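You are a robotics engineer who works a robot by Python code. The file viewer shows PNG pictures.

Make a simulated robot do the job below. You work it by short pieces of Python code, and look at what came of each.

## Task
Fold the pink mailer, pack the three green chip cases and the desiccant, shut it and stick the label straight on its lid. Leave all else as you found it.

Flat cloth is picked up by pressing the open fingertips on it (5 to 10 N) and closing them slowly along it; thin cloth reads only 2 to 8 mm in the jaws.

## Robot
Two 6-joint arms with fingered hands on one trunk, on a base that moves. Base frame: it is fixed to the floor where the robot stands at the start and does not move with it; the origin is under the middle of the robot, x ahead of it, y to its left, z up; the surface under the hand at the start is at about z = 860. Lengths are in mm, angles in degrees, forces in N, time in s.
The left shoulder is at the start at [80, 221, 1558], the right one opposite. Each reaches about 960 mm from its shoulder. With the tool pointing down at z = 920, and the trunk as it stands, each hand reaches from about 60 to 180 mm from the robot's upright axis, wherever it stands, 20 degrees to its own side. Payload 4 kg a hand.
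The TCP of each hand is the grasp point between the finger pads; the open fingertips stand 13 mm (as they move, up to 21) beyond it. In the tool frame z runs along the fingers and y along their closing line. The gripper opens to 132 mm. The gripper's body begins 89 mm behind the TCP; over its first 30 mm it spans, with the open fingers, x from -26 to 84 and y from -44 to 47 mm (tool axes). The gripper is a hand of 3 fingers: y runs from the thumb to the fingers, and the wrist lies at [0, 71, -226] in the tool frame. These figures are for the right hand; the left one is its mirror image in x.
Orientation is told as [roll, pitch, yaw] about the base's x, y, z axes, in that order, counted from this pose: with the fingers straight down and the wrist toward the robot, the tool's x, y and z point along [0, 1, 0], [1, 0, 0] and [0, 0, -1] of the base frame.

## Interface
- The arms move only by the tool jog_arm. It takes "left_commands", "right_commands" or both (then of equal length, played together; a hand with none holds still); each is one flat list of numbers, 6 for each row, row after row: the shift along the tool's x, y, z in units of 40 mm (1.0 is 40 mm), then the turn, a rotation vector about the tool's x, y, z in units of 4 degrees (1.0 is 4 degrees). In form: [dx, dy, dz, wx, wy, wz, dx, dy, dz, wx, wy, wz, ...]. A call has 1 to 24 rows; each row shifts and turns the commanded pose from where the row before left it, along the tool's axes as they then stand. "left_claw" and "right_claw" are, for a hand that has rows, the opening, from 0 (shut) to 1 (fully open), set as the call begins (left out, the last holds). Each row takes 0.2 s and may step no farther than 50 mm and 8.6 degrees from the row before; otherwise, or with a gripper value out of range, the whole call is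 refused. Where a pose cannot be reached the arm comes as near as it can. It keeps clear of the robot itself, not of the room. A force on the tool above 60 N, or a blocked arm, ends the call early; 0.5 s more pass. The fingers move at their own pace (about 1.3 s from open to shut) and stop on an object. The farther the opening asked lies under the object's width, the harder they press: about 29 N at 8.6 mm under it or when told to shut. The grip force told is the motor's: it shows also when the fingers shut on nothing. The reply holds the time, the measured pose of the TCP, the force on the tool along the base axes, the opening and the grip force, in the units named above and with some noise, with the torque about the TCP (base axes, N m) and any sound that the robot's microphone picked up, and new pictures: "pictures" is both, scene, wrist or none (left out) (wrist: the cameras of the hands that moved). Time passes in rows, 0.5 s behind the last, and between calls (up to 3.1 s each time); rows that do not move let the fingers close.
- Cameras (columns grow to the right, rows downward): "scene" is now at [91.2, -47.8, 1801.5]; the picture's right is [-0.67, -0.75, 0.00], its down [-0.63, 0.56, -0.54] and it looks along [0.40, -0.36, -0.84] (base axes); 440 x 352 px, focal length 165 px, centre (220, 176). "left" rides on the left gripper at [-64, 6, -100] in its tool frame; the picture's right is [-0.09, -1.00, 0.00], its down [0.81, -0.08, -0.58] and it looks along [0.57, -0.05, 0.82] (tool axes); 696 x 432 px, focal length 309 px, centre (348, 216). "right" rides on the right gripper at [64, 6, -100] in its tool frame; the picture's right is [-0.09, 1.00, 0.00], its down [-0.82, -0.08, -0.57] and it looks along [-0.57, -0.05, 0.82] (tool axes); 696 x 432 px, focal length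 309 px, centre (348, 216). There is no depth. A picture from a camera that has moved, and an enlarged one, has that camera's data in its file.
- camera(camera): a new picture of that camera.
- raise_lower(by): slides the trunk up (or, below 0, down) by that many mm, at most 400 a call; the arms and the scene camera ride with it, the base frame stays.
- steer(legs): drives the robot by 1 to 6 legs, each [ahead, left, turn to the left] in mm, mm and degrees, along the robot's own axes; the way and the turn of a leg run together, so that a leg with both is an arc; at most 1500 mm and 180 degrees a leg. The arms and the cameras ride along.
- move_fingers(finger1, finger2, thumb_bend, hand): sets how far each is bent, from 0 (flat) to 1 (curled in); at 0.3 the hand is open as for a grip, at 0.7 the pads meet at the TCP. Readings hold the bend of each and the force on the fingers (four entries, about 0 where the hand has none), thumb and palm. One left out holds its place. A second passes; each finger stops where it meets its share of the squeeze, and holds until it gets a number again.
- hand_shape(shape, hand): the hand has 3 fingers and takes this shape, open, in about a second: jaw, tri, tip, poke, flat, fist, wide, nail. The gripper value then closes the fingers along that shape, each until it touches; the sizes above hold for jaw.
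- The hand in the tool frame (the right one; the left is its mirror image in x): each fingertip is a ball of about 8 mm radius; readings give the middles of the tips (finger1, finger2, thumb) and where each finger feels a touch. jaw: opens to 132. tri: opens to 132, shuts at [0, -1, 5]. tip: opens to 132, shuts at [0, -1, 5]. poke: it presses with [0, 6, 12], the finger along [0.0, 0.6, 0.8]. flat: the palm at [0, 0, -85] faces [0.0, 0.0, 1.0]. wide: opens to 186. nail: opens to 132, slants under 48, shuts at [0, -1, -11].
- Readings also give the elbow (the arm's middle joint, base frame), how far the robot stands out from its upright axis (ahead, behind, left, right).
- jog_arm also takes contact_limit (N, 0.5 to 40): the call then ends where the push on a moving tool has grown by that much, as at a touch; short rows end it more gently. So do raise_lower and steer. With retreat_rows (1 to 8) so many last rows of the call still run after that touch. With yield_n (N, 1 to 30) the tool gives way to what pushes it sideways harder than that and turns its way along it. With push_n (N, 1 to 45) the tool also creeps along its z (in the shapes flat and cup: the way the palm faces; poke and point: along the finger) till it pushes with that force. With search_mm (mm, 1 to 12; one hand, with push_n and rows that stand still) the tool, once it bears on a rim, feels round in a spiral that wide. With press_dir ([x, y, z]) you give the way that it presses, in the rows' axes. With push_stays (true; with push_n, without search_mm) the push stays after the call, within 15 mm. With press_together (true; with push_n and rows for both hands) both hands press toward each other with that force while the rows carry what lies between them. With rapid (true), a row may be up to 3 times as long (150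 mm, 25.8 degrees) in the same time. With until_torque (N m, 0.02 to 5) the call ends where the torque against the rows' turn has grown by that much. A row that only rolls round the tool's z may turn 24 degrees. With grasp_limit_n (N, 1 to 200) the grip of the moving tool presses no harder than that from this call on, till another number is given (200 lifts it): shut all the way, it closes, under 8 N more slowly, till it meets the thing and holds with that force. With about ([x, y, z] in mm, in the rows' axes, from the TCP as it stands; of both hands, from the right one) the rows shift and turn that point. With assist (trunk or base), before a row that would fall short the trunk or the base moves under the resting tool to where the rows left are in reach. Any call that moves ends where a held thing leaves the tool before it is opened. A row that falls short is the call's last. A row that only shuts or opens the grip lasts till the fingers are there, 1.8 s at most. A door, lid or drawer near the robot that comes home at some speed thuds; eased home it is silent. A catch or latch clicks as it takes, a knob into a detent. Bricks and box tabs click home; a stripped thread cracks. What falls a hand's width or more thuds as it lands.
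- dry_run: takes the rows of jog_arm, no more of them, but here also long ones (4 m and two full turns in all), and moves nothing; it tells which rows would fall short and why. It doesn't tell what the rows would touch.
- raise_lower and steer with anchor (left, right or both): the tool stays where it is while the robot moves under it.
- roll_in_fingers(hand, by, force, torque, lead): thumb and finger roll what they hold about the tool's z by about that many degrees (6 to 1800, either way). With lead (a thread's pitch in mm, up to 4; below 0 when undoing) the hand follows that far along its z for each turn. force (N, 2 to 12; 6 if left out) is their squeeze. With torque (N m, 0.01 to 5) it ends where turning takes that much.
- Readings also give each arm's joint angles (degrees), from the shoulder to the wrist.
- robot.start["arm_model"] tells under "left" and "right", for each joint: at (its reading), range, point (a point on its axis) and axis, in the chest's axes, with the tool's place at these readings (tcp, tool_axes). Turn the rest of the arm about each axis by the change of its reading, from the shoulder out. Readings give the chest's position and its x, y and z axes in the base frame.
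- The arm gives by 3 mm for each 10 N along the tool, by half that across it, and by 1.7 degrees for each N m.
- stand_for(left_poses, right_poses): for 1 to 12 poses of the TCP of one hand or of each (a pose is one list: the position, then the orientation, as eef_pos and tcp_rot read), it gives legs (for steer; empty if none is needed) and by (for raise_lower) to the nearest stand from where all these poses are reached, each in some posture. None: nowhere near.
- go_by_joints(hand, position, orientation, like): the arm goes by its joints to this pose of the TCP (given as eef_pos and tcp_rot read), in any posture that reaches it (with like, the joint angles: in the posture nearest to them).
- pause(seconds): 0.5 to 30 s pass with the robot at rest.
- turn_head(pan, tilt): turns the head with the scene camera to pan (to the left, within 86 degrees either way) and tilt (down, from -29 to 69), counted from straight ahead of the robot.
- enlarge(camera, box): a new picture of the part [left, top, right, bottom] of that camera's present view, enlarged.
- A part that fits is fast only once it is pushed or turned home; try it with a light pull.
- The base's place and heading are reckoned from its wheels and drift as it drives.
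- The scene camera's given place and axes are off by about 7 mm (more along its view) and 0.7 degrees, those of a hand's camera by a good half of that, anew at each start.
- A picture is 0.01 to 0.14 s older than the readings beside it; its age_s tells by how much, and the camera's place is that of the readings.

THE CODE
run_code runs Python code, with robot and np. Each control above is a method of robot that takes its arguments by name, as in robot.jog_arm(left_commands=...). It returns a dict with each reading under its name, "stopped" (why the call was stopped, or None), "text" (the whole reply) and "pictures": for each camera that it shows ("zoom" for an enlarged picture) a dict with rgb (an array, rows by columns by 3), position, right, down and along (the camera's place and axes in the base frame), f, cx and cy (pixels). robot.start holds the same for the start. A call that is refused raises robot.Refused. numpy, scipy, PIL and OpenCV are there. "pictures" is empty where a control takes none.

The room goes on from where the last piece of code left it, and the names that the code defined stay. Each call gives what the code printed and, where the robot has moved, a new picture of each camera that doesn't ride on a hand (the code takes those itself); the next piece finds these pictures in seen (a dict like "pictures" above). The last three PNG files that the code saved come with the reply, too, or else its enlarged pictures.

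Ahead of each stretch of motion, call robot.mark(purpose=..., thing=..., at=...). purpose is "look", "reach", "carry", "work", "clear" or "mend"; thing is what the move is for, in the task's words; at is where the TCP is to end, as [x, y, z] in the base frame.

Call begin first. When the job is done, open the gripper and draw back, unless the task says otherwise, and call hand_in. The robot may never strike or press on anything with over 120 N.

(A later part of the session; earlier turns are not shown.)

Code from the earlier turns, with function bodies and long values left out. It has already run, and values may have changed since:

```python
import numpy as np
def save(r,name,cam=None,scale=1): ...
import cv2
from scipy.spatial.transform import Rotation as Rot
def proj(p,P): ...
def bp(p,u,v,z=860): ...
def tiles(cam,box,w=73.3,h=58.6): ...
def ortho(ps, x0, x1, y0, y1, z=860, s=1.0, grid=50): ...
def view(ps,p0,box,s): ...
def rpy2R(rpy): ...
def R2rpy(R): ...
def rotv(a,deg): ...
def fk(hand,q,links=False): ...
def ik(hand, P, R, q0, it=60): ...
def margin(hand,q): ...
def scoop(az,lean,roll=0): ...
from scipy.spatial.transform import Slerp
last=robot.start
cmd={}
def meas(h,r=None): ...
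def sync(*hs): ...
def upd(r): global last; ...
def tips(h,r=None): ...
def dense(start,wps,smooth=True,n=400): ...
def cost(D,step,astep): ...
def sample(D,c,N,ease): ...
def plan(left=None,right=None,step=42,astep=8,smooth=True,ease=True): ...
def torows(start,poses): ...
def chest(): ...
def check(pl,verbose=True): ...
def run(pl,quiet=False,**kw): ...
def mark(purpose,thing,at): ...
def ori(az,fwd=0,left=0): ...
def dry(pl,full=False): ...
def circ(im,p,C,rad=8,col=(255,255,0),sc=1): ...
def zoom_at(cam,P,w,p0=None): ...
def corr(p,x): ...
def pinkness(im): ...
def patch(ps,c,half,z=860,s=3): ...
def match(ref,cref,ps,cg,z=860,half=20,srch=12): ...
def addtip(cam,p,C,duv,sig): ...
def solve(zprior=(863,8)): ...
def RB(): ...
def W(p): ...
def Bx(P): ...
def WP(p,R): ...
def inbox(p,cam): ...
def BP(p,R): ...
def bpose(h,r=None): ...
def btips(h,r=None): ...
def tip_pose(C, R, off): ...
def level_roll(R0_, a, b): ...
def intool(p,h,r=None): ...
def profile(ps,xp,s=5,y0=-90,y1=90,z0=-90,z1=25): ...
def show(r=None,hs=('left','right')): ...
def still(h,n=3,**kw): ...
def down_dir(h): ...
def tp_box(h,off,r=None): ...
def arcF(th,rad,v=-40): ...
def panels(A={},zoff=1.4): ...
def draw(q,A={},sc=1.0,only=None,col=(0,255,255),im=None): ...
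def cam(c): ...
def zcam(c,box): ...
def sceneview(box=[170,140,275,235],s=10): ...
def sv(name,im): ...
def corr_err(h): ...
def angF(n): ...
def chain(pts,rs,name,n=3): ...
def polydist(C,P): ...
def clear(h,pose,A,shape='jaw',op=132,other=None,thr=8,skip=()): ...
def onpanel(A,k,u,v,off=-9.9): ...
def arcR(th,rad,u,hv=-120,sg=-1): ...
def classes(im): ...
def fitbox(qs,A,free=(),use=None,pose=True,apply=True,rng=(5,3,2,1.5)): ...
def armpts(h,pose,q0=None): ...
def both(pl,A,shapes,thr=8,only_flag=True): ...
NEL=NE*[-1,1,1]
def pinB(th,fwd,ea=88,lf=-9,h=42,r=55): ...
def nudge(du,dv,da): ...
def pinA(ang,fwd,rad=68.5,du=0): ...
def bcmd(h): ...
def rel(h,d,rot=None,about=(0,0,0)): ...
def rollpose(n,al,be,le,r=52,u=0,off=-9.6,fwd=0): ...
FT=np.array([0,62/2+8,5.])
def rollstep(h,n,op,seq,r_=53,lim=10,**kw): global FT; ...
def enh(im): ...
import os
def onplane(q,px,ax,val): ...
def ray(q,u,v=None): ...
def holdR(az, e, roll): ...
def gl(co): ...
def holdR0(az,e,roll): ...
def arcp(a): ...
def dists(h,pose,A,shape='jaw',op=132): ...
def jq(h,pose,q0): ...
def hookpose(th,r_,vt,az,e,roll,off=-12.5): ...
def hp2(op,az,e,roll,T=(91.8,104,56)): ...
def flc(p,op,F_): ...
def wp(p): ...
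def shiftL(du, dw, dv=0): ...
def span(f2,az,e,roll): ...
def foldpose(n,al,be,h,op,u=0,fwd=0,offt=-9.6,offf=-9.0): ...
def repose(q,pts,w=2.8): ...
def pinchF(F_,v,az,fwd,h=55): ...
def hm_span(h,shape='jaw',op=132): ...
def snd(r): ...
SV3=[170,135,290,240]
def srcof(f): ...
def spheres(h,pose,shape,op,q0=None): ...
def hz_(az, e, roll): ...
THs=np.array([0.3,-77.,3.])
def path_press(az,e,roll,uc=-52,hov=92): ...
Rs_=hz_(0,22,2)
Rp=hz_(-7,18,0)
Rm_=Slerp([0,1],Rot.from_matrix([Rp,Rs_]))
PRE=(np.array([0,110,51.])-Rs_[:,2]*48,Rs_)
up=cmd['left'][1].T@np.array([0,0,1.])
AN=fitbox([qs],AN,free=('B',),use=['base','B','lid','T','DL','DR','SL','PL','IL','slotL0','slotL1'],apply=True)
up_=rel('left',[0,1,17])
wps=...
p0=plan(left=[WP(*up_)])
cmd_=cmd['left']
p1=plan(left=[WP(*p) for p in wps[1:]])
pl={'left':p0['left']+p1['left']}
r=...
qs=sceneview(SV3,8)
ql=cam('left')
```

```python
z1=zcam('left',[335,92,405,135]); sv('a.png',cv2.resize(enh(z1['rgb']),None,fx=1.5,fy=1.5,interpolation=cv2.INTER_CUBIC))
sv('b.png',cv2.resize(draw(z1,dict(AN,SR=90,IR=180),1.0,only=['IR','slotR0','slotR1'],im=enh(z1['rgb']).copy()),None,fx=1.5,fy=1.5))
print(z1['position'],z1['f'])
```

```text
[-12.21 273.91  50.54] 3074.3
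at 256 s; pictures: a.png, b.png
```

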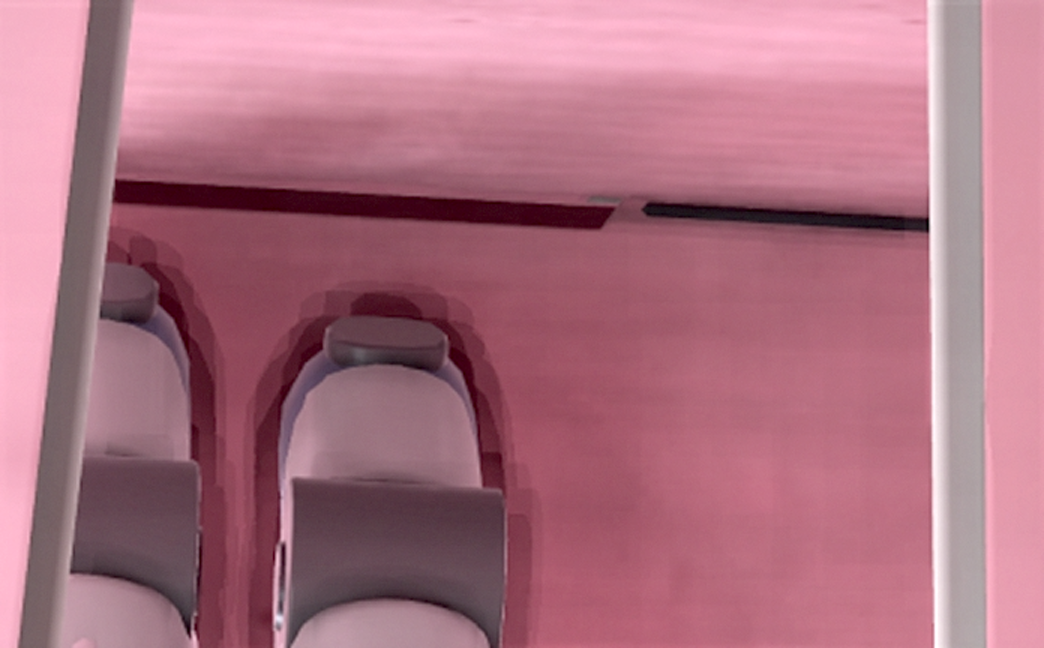

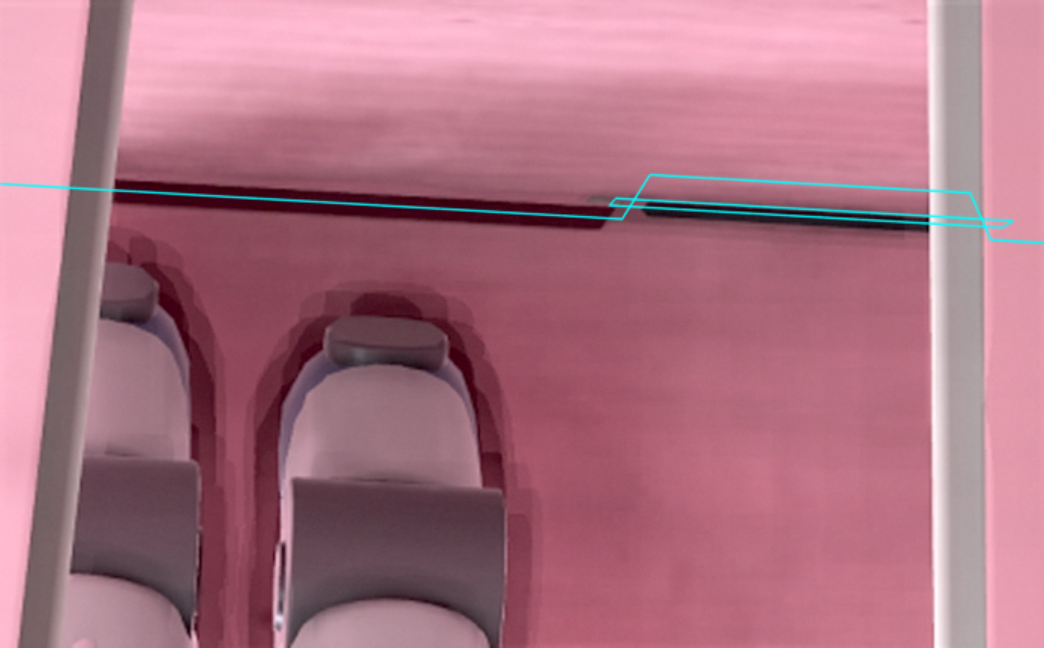

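```python
SP=(np.array([0.,110.5,51.]),Rs_)
pl=plan(left=[WP(*SP)]); r=run(pl,left_claw=1.0)
print(r['left_shape'])
if not r['stopped']:
    r=still('left',7,left_claw=0.78,grasp_limit_n=12); snd(r); show(r)
qs=sceneview(SV3,8)
AN=fitbox([qs],AN,free=('B',),use=['base','B','lid','T','DL','DR','SL','PL','IL','slotL0','slotL1'],apply=False)
ql=cam('left')
sv('a.png',draw(ql,dict(AN,F=90),1.8,only=['F','B','FL','BL','SL'])); sv('c.png',draw(qs,dict(AN,F=90),1.0,only=['F','B','lid','T','SL','FL','BL','slotL0','slotL1']))
```

```text
t 257.1 ["left joints allow a turn about the tool's z of: [70.0, -10.0]"]
left box [  2.83 111.5   51.5 ] err [2.83 1.   0.5 ] aerr 0.3 F [1.4 0.3 0.3] w 184.8 ff [0.0, 0.0, 0.0, 0.0, 0.1, 0.1] touch None
   tips [[-96.3, 126.8, 41.7], [-100.1, 120.6, 63.4], [107.3, 124.3, 60.7]]
wide
t 259.3 ["left joints allow a turn about the tool's z of: [70.0, -10.0]"]
left box [  0.32 114.29  52.1 ] err [0.32 3.79 1.1 ] aerr 0.2 F [-0.45  3.48  1.81] w 161.0 ff [6.4, 3.8, 0.1, 0.1, 7.9, 0.0] touch [[-11.2, 78.8, 0.0], [11.3, 77.3, -9.4], [1.8, -81.0, -7.9]]
   tips [[-84.2, 120.5, 39.0], [-84.8, 113.1, 61.6], [89.0, 117.7, 57.4]]
right box [  -0.75 -112.91   26.8 ] err [ 0.3  0.2 -0.2] aerr 0.3 F [-0.22 -0.51  4.07] w 8.8 ff [6.6, 10.0, 0.1, 0.0, 17.7, 0.0] touch [[10.4, -3.8, 5.2], [-12.3, -3.3, 2.4], [-0.7, -13.4, 3.2]]
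   tips [[-12.5, -110.8, 22.1], [11.3, -111.2, 24.8], [-0.9, -132.1, 23.3]]
fit n [177] rms 1.17 pose [ 0.23 -0.98 -0.35] {'B': 90.5}
at 259 s; pictures: scene, a.png, c.png
```

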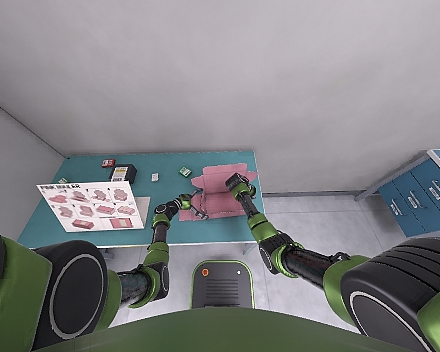

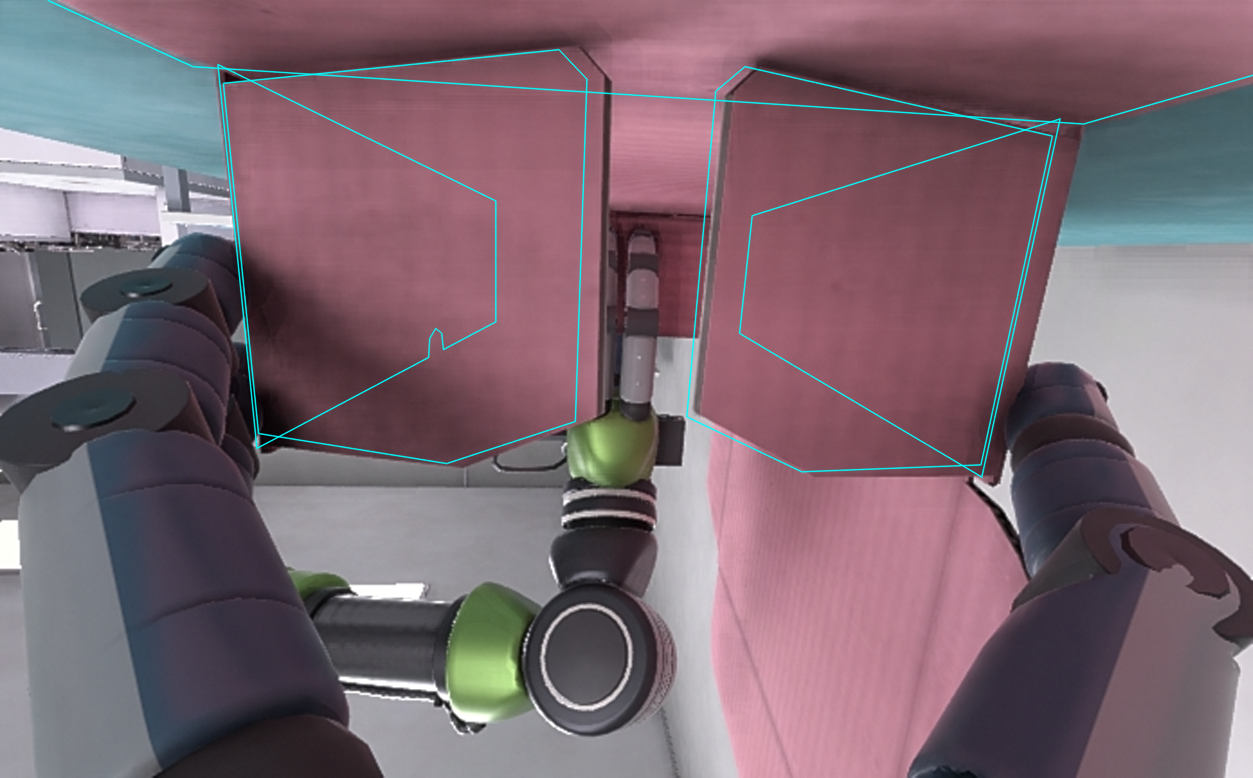

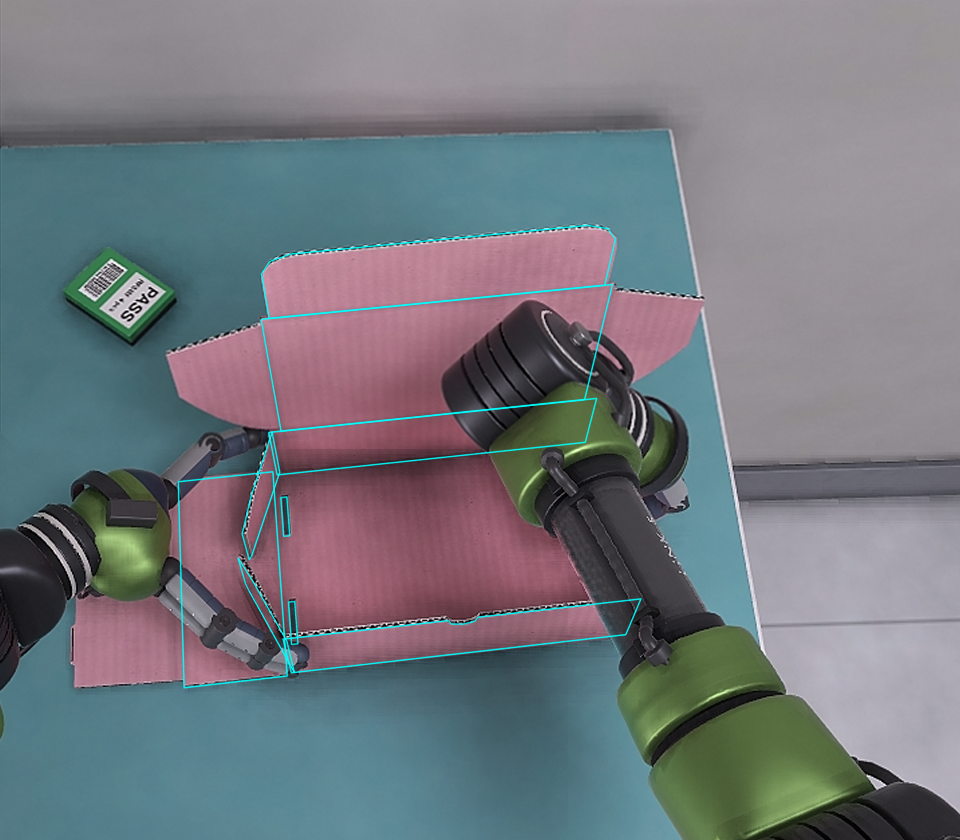

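```python
z0=zcam('left',[325,100,405,150])
sync('right'); mark('work','right inner wall of the pink mailer (press its tabs home)',cmd['right'][0]+np.array([0,0,-5]))
pl={'right':[WP(*rel('right',[0,0,-2.2*i])) for i in (1,2,3,4,4)]}
r=run(pl); snd(r); show(r,('left',))
z1=zcam('left',[325,100,405,150]); sv('a.png',np.vstack([enh(z0['rgb']),enh(z1['rgb'])]))
```

```text
t 260.6 ["right joints allow a turn about the tool's z of: [250.0, -90.0]"]
right box [  -0.85 -110.71   22.3 ] err [-0.1  2.2  4.3] aerr 0.4 F [-3.3  -2.01 19.8 ] w 11.2 ff [11.6, 10.5, 0.2, 0.0, 23.6, 0.0] touch [[10.5, -4.5, 4.1], [-11.7, -2.6, 2.4], [-0.6, -12.7, 3.1]]
   tips [[-12.1, -109.6, 17.9], [11.2, -109.0, 20.4], [-1.0, -129.9, 18.9]]
t 260.6 ["right joints allow a turn about the tool's z of: [250.0, -90.0]"]
left box [  0.02 114.29  52.2 ] err [0.02 3.79 1.2 ] aerr 0.2 F [-0.51  4.5   1.9 ] w 160.9 ff [5.4, 3.7, 0.0, 0.0, 8.3, 0.0] touch [[-11.3, 79.0, -0.1], [12.1, 77.5, -9.2], [0.2, -80.8, -7.5]]
   tips [[-84.5, 120.5, 39.0], [-85.2, 113.1, 61.5], [88.6, 117.7, 57.6]]
at 261 s; pictures: scene, a.png
```

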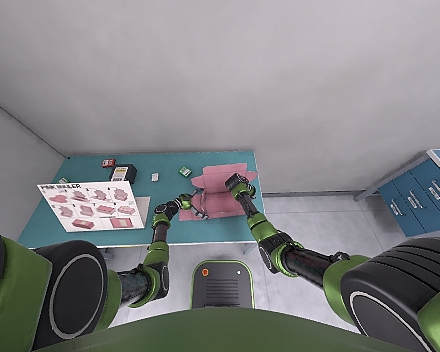

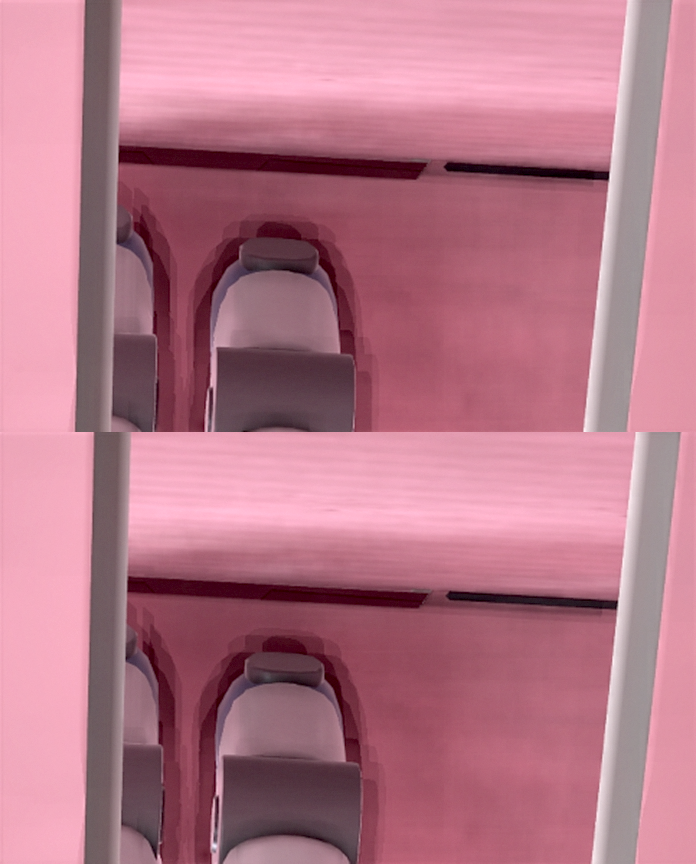

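```python
print(os.listdir('.'))
pics={k:v for k,v in globals().items() if isinstance(v,dict) and 'rgb' in v}
for k,v in pics.items(): print(k,v['rgb'].shape,np.round(v['position']),round(float(v['f'])))
z1=zcam('left',[365,110,400,130]); sv('a.png',cv2.resize(enh(z1['rgb']),None,fx=1.5,fy=1.5,interpolation=cv2.INTER_CUBIC))
z2=zcam('scene',[170,195,200,225]); sv('b.png',cv2.resize(z2['rgb'],None,fx=1.5,fy=1.5,interpolation=cv2.INTER_CUBIC))
```

```text
['a1.png', 'now.json', '.link', 'r.png', 'a3.png', 'a2.png', '.new', 'a.png', '.mark', 'c.png', 's.png', '.shown', 's2.png', 'l0.png', 'l.png', 'z.png', 'printed.txt', 'pics', 'b.png']
S0 (352, 440, 3) [  91.  -48. 1802.] 165
z (432, 696, 3) [  8. 240.  31.] 1406
S1 (352, 440, 3) [ 150. -468. 1800.] 165
L1 (432, 696, 3) [ 474. -242. 1119.] 309
L2 (432, 696, 3) [ 644. -431.  982.] 309
R2 (432, 696, 3) [ 426. -472.  995.] 309
qa (950, 1050, 3) [-436.    0.  930.] 1652
qb (950, 1050, 3) [-430.   -0.  930.] 1652
qz (936, 1080, 3) [-422.   29.  930.] 5947
ql (432, 696, 3) [ -5. 234.  32.] 309
qr (432, 696, 3) [ -68. -106.  125.] 309
z1 (432, 696, 3) [ -5. 234.  32.] 2672
z2 (432, 696, 3) [ -68. -106.  125.] 1113
z3 (432, 696, 3) [ -68. -106.  126.] 1345
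qs (840, 960, 3) [-374.   72.  930.] 1322
z0 (432, 696, 3) [ -5. 234.  32.] 2672
at 261 s; pictures: a.png, b.png
```

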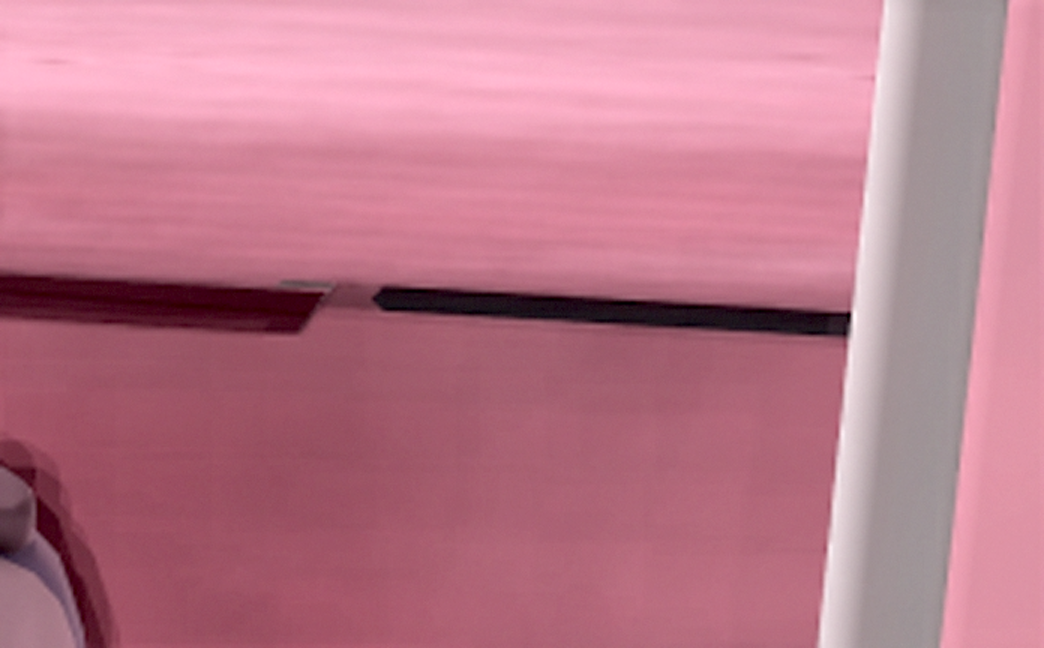

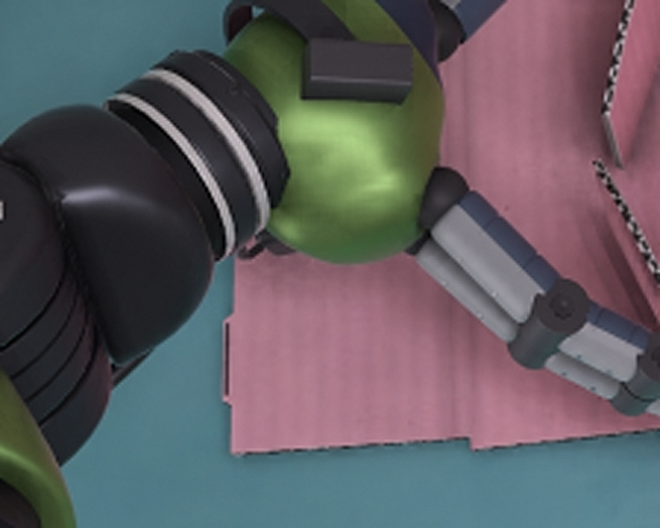

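```python
pl={'right':[WP(*rel('right',[0,0,d])) for d in (4,8,8,8)]}
r=run(pl,right_claw=22/132); snd(r); show(r,('left',))
z1=zcam('left',[325,100,405,150]); qr=cam('right')
sv('a.png',np.vstack([enh(z0['rgb']),enh(z1['rgb'])])); sv('b.png',cv2.resize(qr['rgb'],None,fx=1.6,fy=1.6,interpolation=cv2.INTER_CUBIC))
```

```text
t 261.9 ["right joints allow a turn about the tool's z of: [60.0, -90.0]"]
right box [  -1.05 -111.21   22.2 ] err [-0.3  1.7 -3.8] aerr 0.1 F [ 0.15 -0.16  0.62] w 23.7 ff [0.0, 0.0, 0.0, 0.0, 1.0, 0.1] touch [None, None, [-0.2, -14.5, 4.1]]
   tips [[-12.2, -93.8, 17.4], [11.7, -95.4, 18.8], [-1.2, -134.3, 18.4]]
t 261.9 ["right joints allow a turn about the tool's z of: [60.0, -90.0]"]
left box [  1.93 111.39  52.1 ] err [1.93 0.89 1.1 ] aerr 0.3 F [-0.66  2.58  2.98] w 160.5 ff [4.7, 4.7, 0.1, 0.0, 9.0, 0.0] touch [[-10.8, 78.9, 0.4], [12.1, 77.6, -8.4], [1.1, -81.2, -7.0]]
   tips [[-82.6, 117.5, 38.9], [-83.2, 110.0, 61.4], [90.1, 115.5, 56.8]]
at 262 s; pictures: scene, a.png, b.png
```

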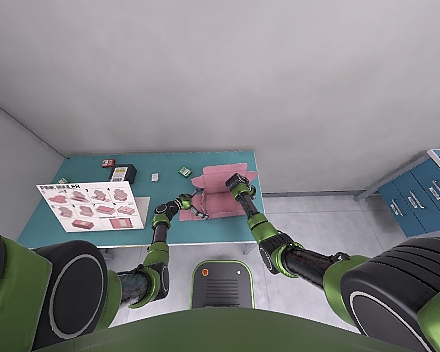

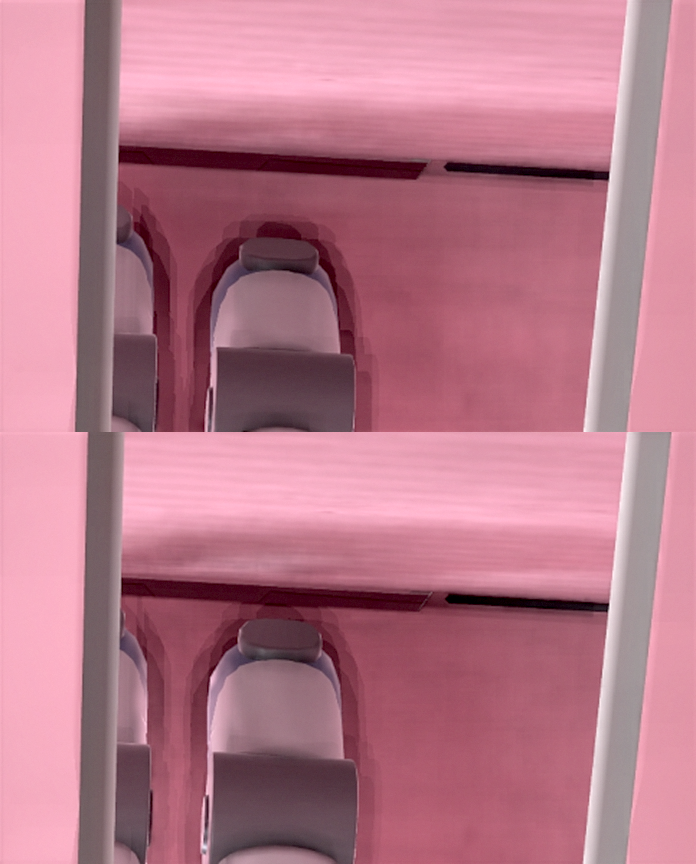

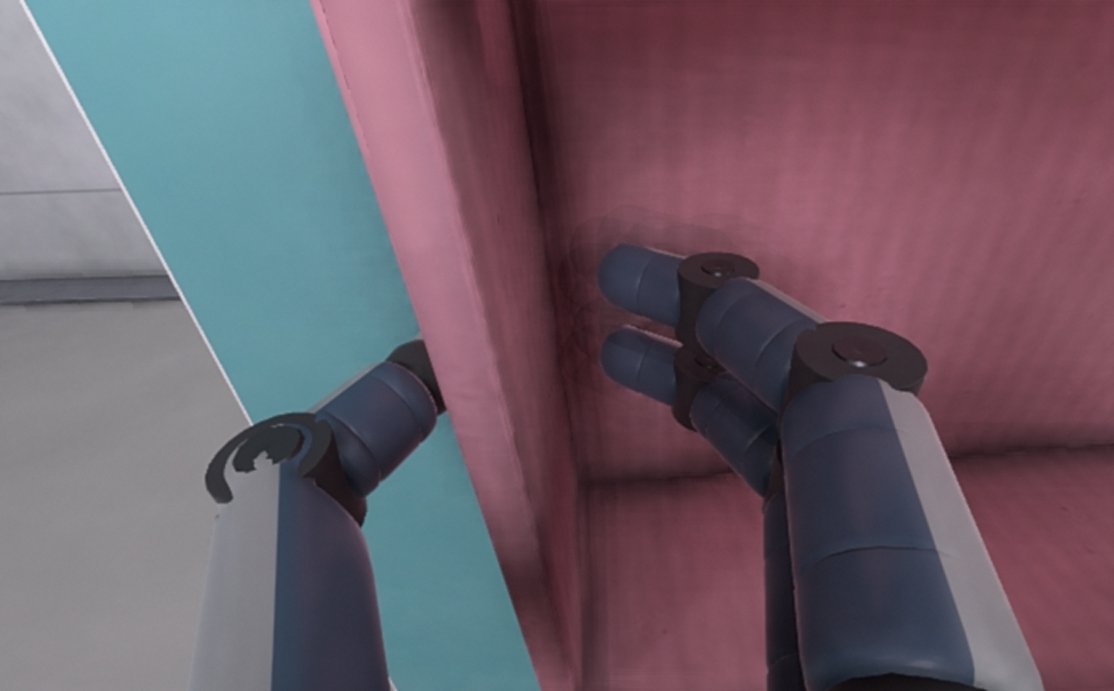

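```python
qr=cam('right')
for nm,px in (('outer',(312,0)),('outer',(418,325)),('outer',(535,690)),('inner',(412,0)),('inner',(485,330)),('inner',(548,580))):
    print(nm,onplane(qr,(px[0]/1.6,px[1]/1.6),2,76.0).round(1))
for px in ((527,100),(548,250),(578,480)): print('foot',onplane(qr,(px[0]/1.6,px[1]/1.6),2,3.5).round(1))
qs=sceneview(SV3,8)
AN=fitbox([qs],AN,free=('B',),use=['base','B','lid','T','DL','DR','SL','PL','IL','slotL0','slotL1'],apply=False)
print({k:v for k,v in FT.items()} if isinstance(FT,dict) else FT)
```

```text
outer [ -69.7 -124.8   76. ]
outer [ -39.4 -125.1   76. ]
outer [  62.  -126.5   76. ]
inner [ -68.8 -117.1   76. ]
inner [ -37.8 -117.7   76. ]
inner [  15.5 -117.4   76. ]
foot [ -49.7 -114.6    3.5]
foot [ -14.  -114.6    3.5]
foot [  77.9 -115.4    3.5]
fit n [255] rms 0.60 pose [ 1.64 -2.37 -0.1 ] {'B': 90.9}
[ 0. 26.  5.]
at 262 s; pictures: 1136_zoom.png, 1137_zoom.png, 1138_zoom.png
```

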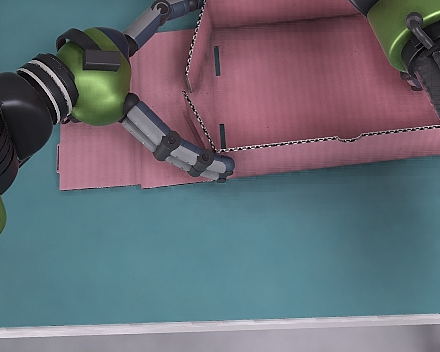

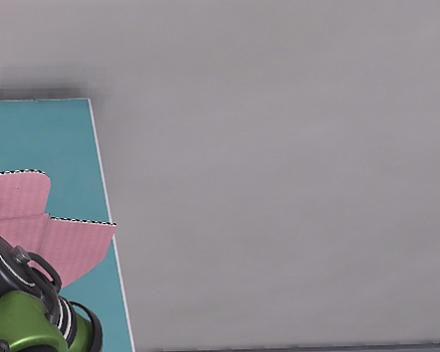

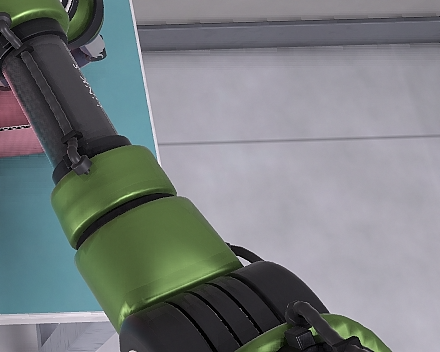

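```python
sync('right'); Rr0=scoop(90,0)
wps=[(np.array([-1,-117,62.]),Rr0),(np.array([-1,-130,102.]),Rr0),(np.array([-1,-155.5,101.]),Rr0)]
pl=plan(right=[WP(*p) for p in wps],step=30); check(pl)
mark('reach','top of the right inner wall of the pink mailer',pl['right'][-1][0])
r=run(pl,right_claw=56/132); snd(r); show(r,('left',))
z1=zcam('left',[325,100,405,150]); qr=cam('right')
sv('a.png',np.vstack([enh(z0['rgb']),enh(z1['rgb'])])); sv('b.png',cv2.resize(qr['rgb'],None,fx=1.6,fy=1.6,interpolation=cv2.INTER_CUBIC))
```

```text
right 5 margins [19, 16, 13, 14, 15] end q [-15.77   8.08   0.    87.15 -40.11 -99.85 -86.52]
t 263.5 ["right joints allow a turn about the tool's z of: [20.0, -80.0]"]
right box [  -1.67 -156.31  100.8 ] err [-0.67 -0.81 -0.2 ] aerr 0.2 F [ 0.  -0.5  0.3] w 55.8 ff [0.1, 0.0, 0.1, 0.0, 0.0, 0.0] touch None
   tips [[-13.7, -119.6, 95.6], [11.1, -121.4, 95.8], [-1.6, -193.7, 96.9]]
t 263.5 ["right joints allow a turn about the tool's z of: [20.0, -80.0]"]
left box [  1.73 111.29  52.  ] err [1.73 0.79 1.  ] aerr 0.3 F [-0.   1.9  2.5] w 162.4 ff [4.2, 5.2, 0.0, 0.0, 9.0, 0.0] touch [[-11.6, 79.3, 0.1], [12.7, 77.2, -8.8], [1.3, -81.2, -6.6]]
   tips [[-82.8, 117.2, 38.8], [-83.4, 109.8, 61.3], [91.1, 114.9, 56.6]]
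at 263 s; pictures: scene, a.png, b.png
```

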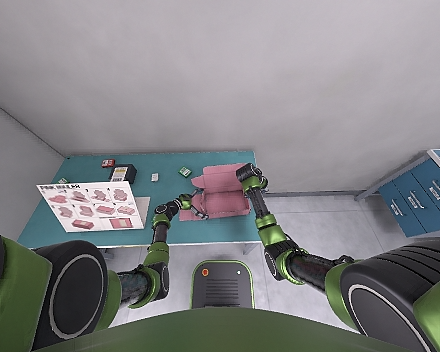

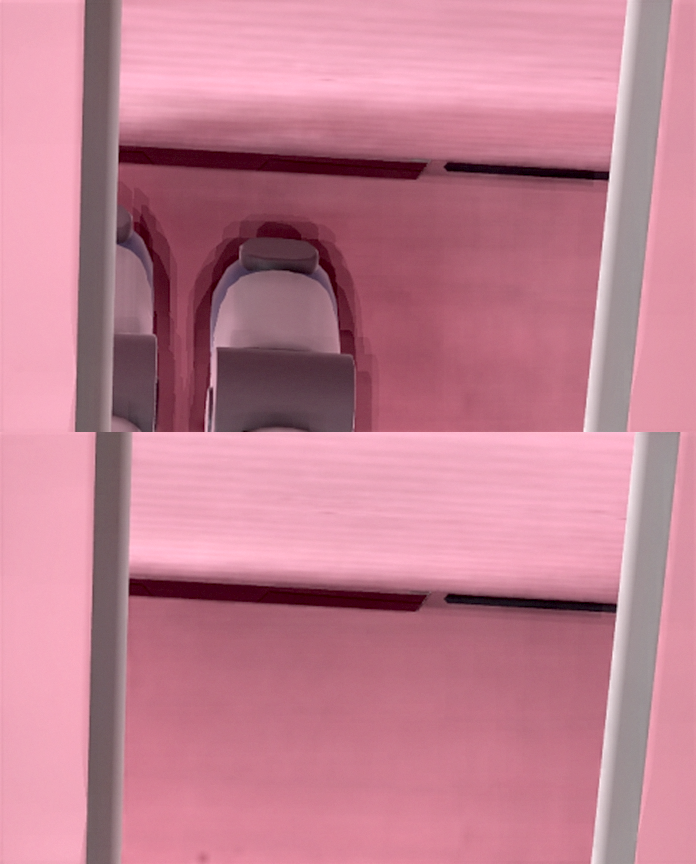

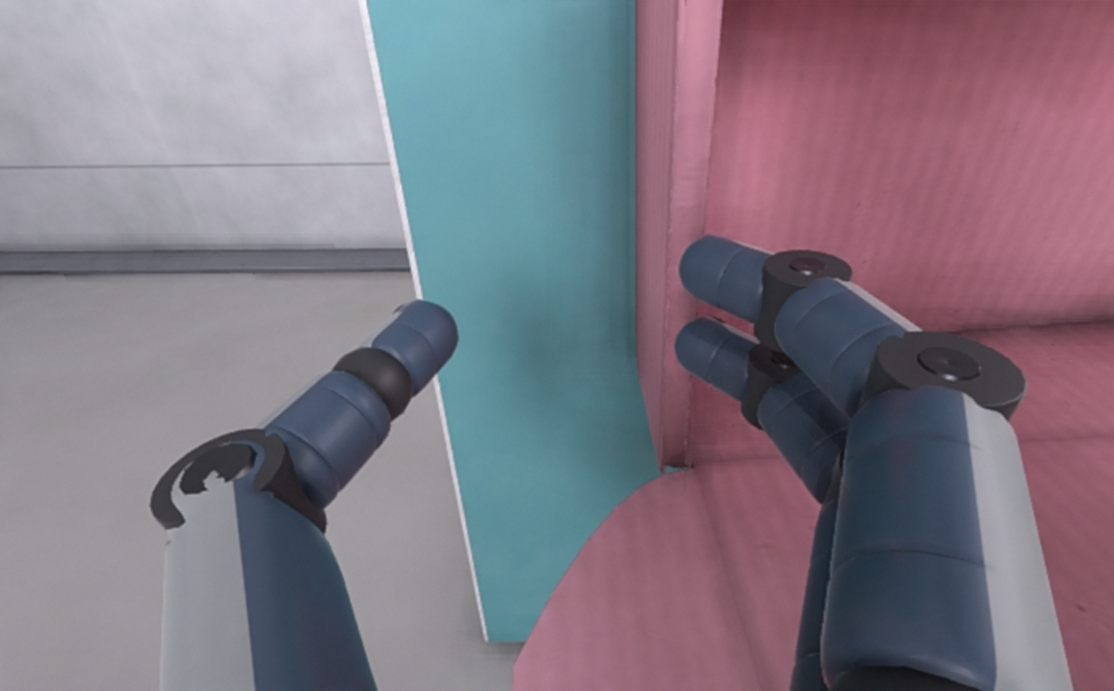

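```python
for px in ((669,200),(709,200),(677,20),(722,20),(665,460),(689,460)): print(onplane(qr,(px[0]/1.6,px[1]/1.6),2,76.0).round(1))
mark('work','right inner wall of the pink mailer (press its top until the tabs click)',cmd['right'][0]+np.array([0,1,-13]))
p1=WP(*rel('right',[0,1.3,-5])); p2=WP(*rel('right',[0,1.3,-8]))
pl={'right':[p1,p2]+[p2]*8}
r=run(pl,push_n=25); snd(r); print(r['right_force'])
z1=zcam('left',[325,100,405,150]); qr=cam('right')
sv('a.png',np.vstack([enh(z0['rgb']),enh(z1['rgb'])])); sv('b.png',cv2.resize(qr['rgb'],None,fx=1.6,fy=1.6,interpolation=cv2.INTER_CUBIC))
```

```text
[ -23.2 -126.1   76. ]
[ -22.2 -115.8   76. ]
[ -62.  -125.8   76. ]
[ -61.1 -116.3   76. ]
[  75.7 -124.    76. ]
[  76.5 -115.1   76. ]
t 265.8 ["right joints allow a turn about the tool's z of: [30.0, -80.0]", 'heard: click, click']
right box [   1.13 -155.81   88.3 ] err [ 2.13 -1.61 -4.7 ] aerr 1.3 F [-2.18 -0.57 23.47] w 55.9 ff [13.8, 11.2, 0.0, 0.0, 0.0, 0.0] touch [[11.4, 35.3, 12.4], [-10.9, 35.0, 13.2], None]
   tips [[-11.0, -119.1, 83.9], [12.8, -119.9, 83.6], [1.3, -193.1, 83.5]]
SOUND ['heard: click, click']
[-1.9, -2.4, 24.4]
at 266 s; pictures: scene, a.png, b.png
```

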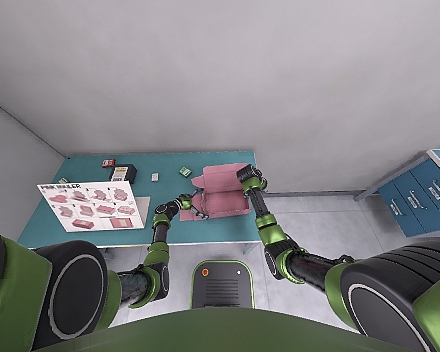

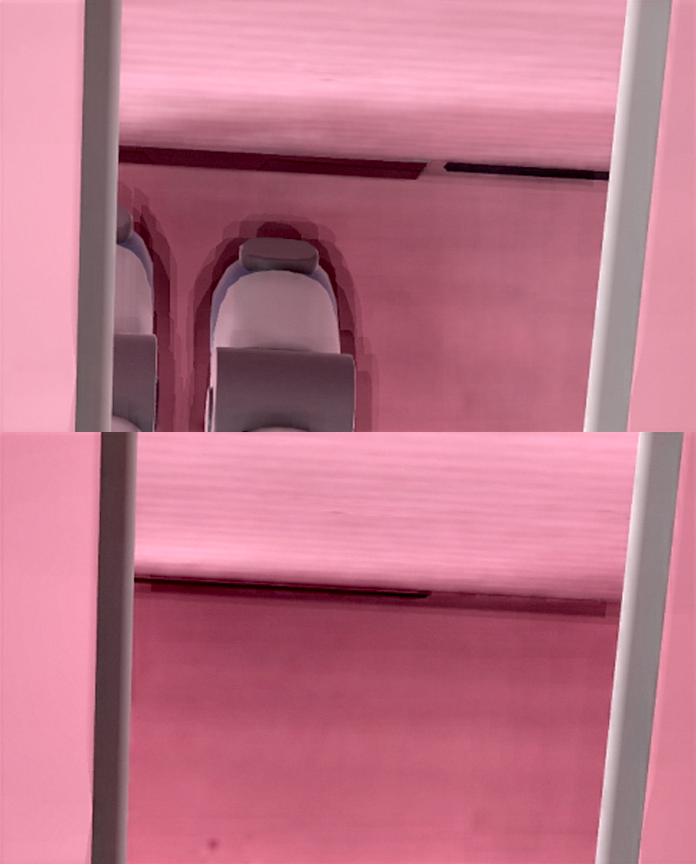

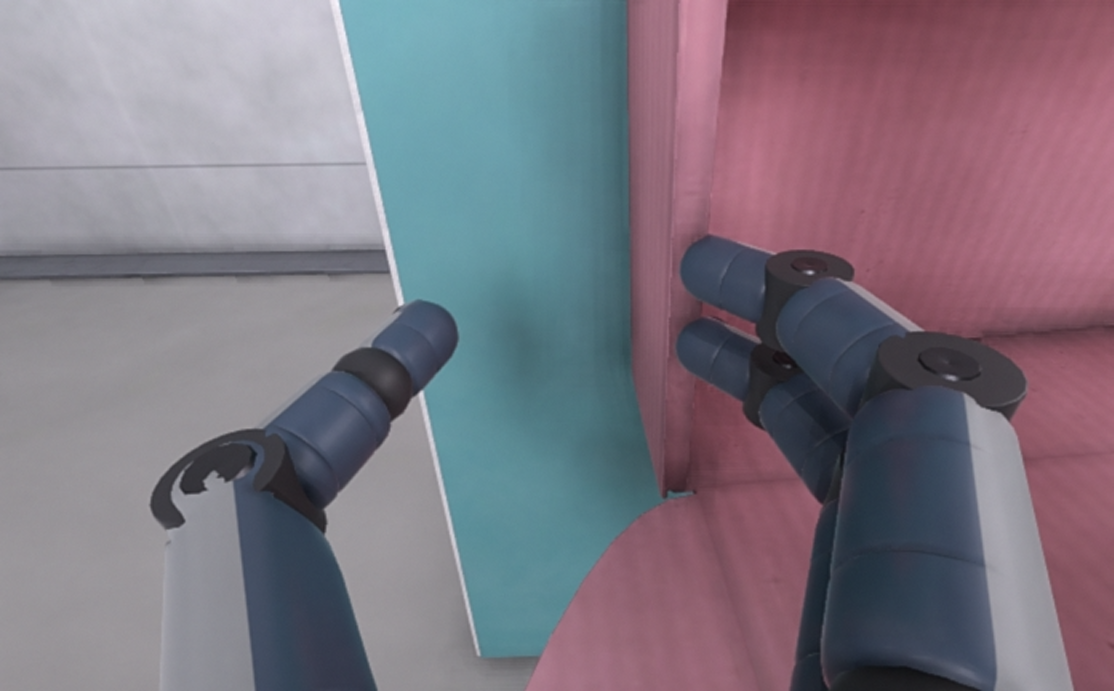

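```python
print(last['left_joint angles'],last['right_joint angles'])
print([ (j['range']) for j in robot.start['arm_model']['left']['joints']] if 'joints' in robot.start['arm_model']['left'] else robot.start['arm_model']['left'])
for az in (-150,-130,-110,-90,-70,-50):
    for le,pt in ((26,[0,272,-0.5]),(50,[0,200,130]),(55,[0,130,130]),(0,[0,145,30])):
        pose=tip_pose(pt,scoop(az,le),NEL); q,e=jq('left',pose,[15,5,0,70,40,-80,0])
        print(az,le,'%.3f'%e,int(margin('left',q)),q.round(0))
```

```text
[13.1, -3.2, 0.0, 66.5, 91.2, -51.1, 141.9] [-15.1, 7.6, 0.0, 85.9, -38.7, -97.5, -85.6]
{'at': [40.89, 33.33, 0.0, 46.9, -26.58, -110.34, -43.47], 'range': [[-107.0, 107.0], [-66.0, 124.0], [0.0, 0.0], [2.0, 147.0], [-164.0, 164.0], [-115.0, 115.0], [-172.0, 172.0]], 'point': [[74.8, 219.2, 104.2], [75.2, 219.3, 0.6], [122.2, 259.8, -93.2], [255.8, 375.2, -291.2], [332.6, 441.6, -346.8], [506.0, 591.7, -385.6], [461.3, 591.8, -439.5]], 'axis': [[-0.0031, -0.001, 1.0], [0.6546, -0.756, 0.0013], [0.0, 0.0, 0.0], [0.6546, -0.756, 0.0013], [-0.7455, -0.6453, 0.1667], [0.5294, -0.7253, -0.44], [0.6387, -0.0006, 0.7694]], 'slides': [False, False, False, False, False, False, False], 'tcp': [436.5, 591.9, -611.6], 'tool_axes': [[-0.0001, 1.0, 0.0008], [1.0, 0.0001, 0.0053], [0.0053, 0.0008, -1.0]]}
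-150 26 0.000 25 [   5.    2.    0.   80.   -8.  -71. -147.]
-150 50 0.000 9 [   3.   15.    0.   82.    6. -105. -145.]
-150 55 0.000 9 [  -4.   19.    0.   75.   10. -105. -138.]
-150 0 0.000 -79 [-26.  -4.   0.  89. -38. -69. 252.]
-130 26 0.000 40 [   6.    2.    0.   81.  -11.  -74. -127.]
-130 50 0.000 10 [   6.   11.    0.   88.    8. -105. -128.]
-130 55 0.000 11 [  -0.   13.    0.   83.   13. -104. -121.]
-130 0 0.000 32 [-28.   1.   0.  83. -40. -82. -91.]
-110 26 0.000 36 [   6.    2.    0.   81.  -13.  -79. -107.]
-110 50 0.000 11 [   9.    6.    0.   94.   10. -104. -110.]
-110 55 0.000 13 [   2.    7.    0.   91.   15. -102. -103.]
-110 0 0.000 20 [-27.   7.   0.  77. -39. -94. -75.]
-90 26 0.000 31 [  6.   1.   0.  82. -14. -83. -88.]
-90 50 0.000 13 [  10.   -0.    0.  101.   10. -101.  -91.]
-90 55 0.000 17 [  2.  -0.   0.  99.  15. -98. -83.]
-90 0 0.000 11 [ -26.   12.    0.   70.  -34. -104.  -59.]
-70 26 0.000 26 [  6.   1.   0.  82. -13. -88. -68.]
-70 50 0.000 16 [  9.  -6.   0. 107.  10. -98. -71.]
-70 55 0.000 22 [  1.  -7.   0. 106.  13. -93. -62.]
-70 0 0.000 4 [ -23.   17.    0.   63.  -26. -111.  -43.]
-50 26 0.000 22 [  6.   0.   0.  83. -11. -92. -49.]
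-50 50 0.000 20 [  6. -11.   0. 112.   8. -94. -48.]
-50 55 0.000 27 [ -4. -12.   0. 111.   9. -87. -38.]
-50 0 0.000 0 [ -19.   20.    0.   58.  -17. -115.  -26.]
at 266 s; pictures: none, as the robot has not moved
```

```python
qs=sceneview(SV3,8)
AN=dict(F=90.5,B=90.5,FL=67,BL=69,FR=90,BR=90,SR=90,IR=180)
AN=fitbox([qs],AN,free=('B',),use=['base','B','lid','T','DL','DR','SL','PL','IL','slotL0','slotL1'],apply=True)
ql=cam('left'); qs=sceneview(SV3,8)
sv('a.png',draw(ql,AN,1.8,only=['F','B','FL','BL','SL'])); sv('c.png',draw(qs,AN,1.0))
opK=44; FK=np.array([0,opK/2+8,5.]); TK=np.array([0,-opK/2-8.5,4.]); RK=scoop(90,33)
cmd['right']=WP(bpose('right')[0]+np.array([-2,1.5,-7]),Rr0)
wK=[rel('right',[0,3,26]),(np.array([0,-30,135.]),scoop(90,14)),tip_pose([0,150,130],scoop(90,30),FK),tip_pose([0,165,85],RK,FK),tip_pose([0,165,51],RK,FK)]
pl=plan(right=[WP(*p) for p in wK]); check(pl)
both(pl,AN,{'left':('wide',162),'right':('jaw',opK)},thr=12)
endK=tip_pose([0,120,47],RK,FK); print('thumb',endK[0]+RK@TK, clear('right',endK,dict(AN,FL=100,BL=100),'jaw',opK,thr=8))
```

```text
fit n [220] rms 0.58 pose [ 1.91 -2.29  0.33] {'B': 90.8}
right 11 margins [14, 11, 8, 7, 7, 7, 9, 13, 21, 27, 30] end q [-34.04  18.57   0.    62.67  -6.15 -84.63 -62.31]
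8 {'right': []} L-R f2 f1tip 17
9 {'right': ['FL-f1tip 10']} L-R th f2 16
10 {'right': ['base-thtip 8', 'FL-f1 5', 'BL-f2 8', 'SL-thtip 10']} L-R th f2 18
thumb [-0.   68.72 14.89] ['base-thtip 4', 'FL-f1 -0', 'BL-f2 -0']
at 266 s; pictures: a.png, c.png
```

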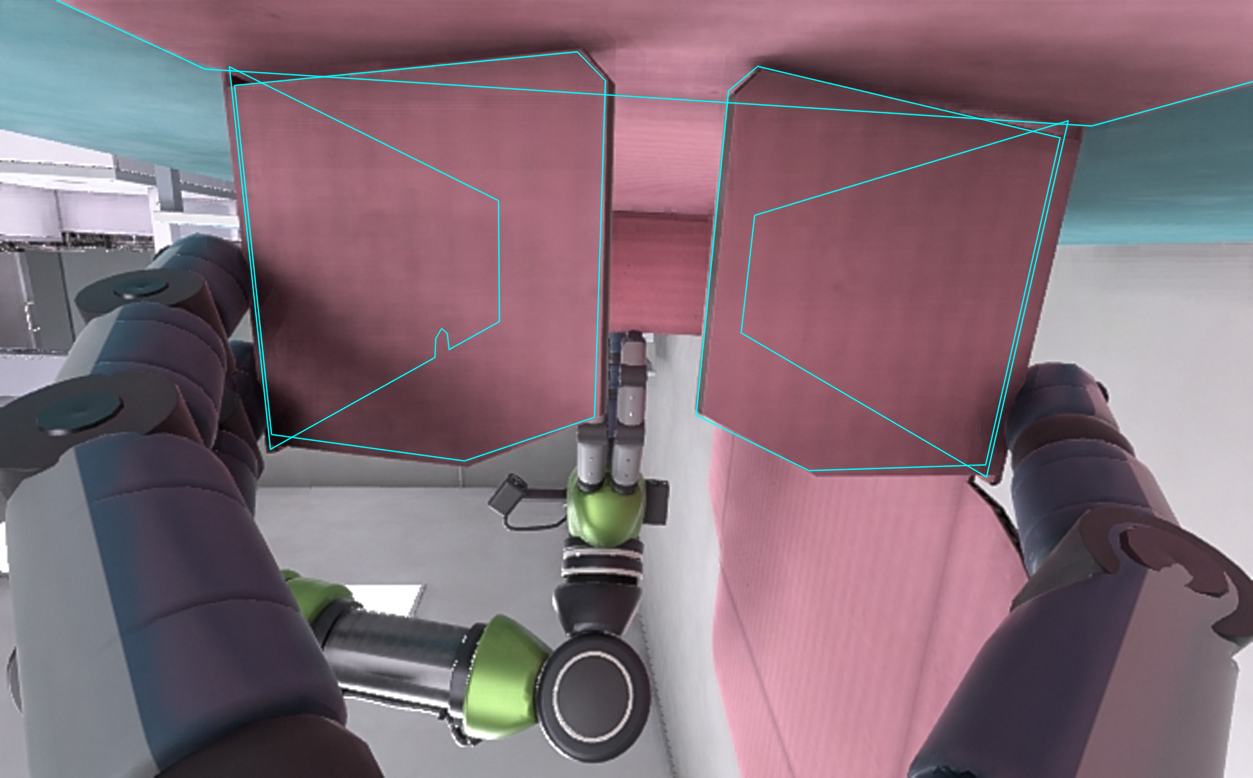

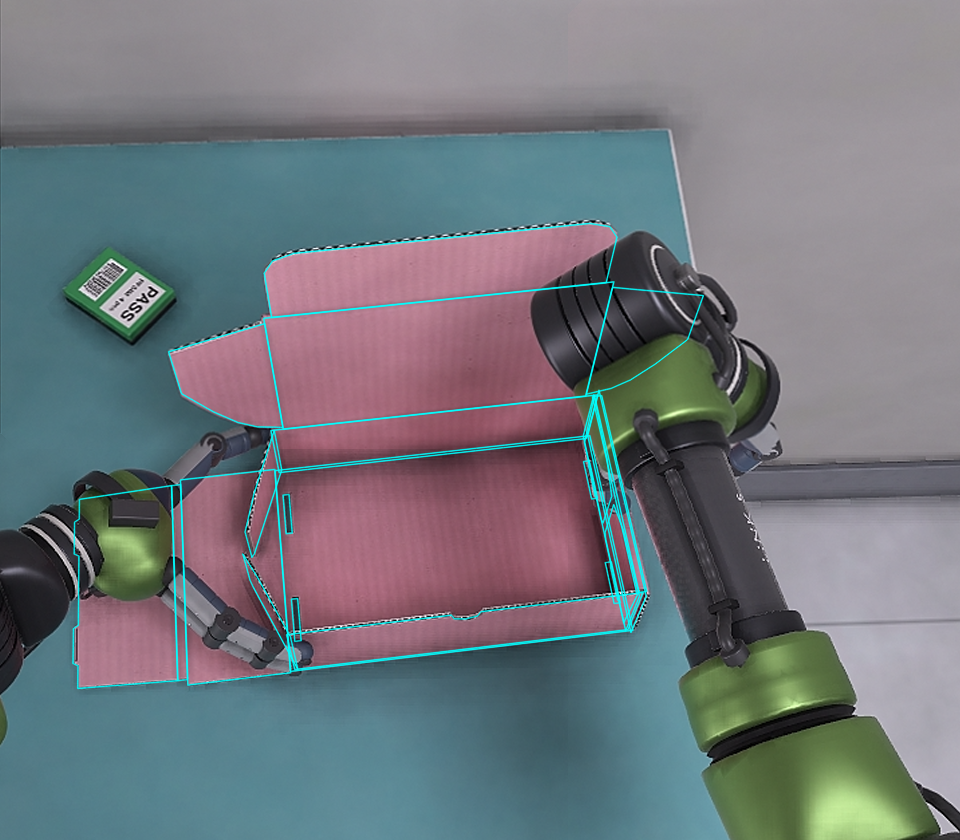

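```python
mark('reach','left ears of the pink mailer',pl['right'][-1][0])
pa={'right':pl['right'][:9]}; pb={'right':pl['right'][9:]}
r=run(pl,right_claw=opK/132); snd(r); show(r,('left',))
ql=cam('left'); qr=cam('right')
sv('a.png',draw(ql,AN,1.6,only=['FL','BL'])); sv('b.png',draw(qr,AN,1.6,only=['FL','BL']))
```

```text
t 268.7 ["right joints allow a turn about the tool's z of: [250.0, -100.0]"]
right box [ -0.03 136.88  32.7 ] err [-0.03 -0.24 -6.15] aerr 0.4 F [-0.5  0.1  0.6] w 44.2 ff [0.0, 0.1, 0.0, 0.1, 0.5, 0.0] touch [None, None, [-0.1, -33.7, 13.9]]
   tips [[-11.3, 164.7, 44.8], [11.3, 164.9, 44.6], [-0.2, 112.8, 13.2]]
t 268.7 ["right joints allow a turn about the tool's z of: [250.0, -100.0]"]
left box [ -0.72 113.98  51.6 ] err [0.54 1.19 0.6 ] aerr 0.4 F [0.2 0.1 1.7] w 159.8 ff [3.1, 5.5, 0.1, 0.1, 8.8, 0.0] touch [[-11.0, 79.0, 1.4], [11.2, 77.9, -6.9], [1.3, -81.2, -5.9]]
   tips [[-86.2, 120.7, 38.5], [-86.3, 112.8, 60.7], [87.9, 117.7, 56.2]]
at 269 s; pictures: scene, a.png, b.png
```

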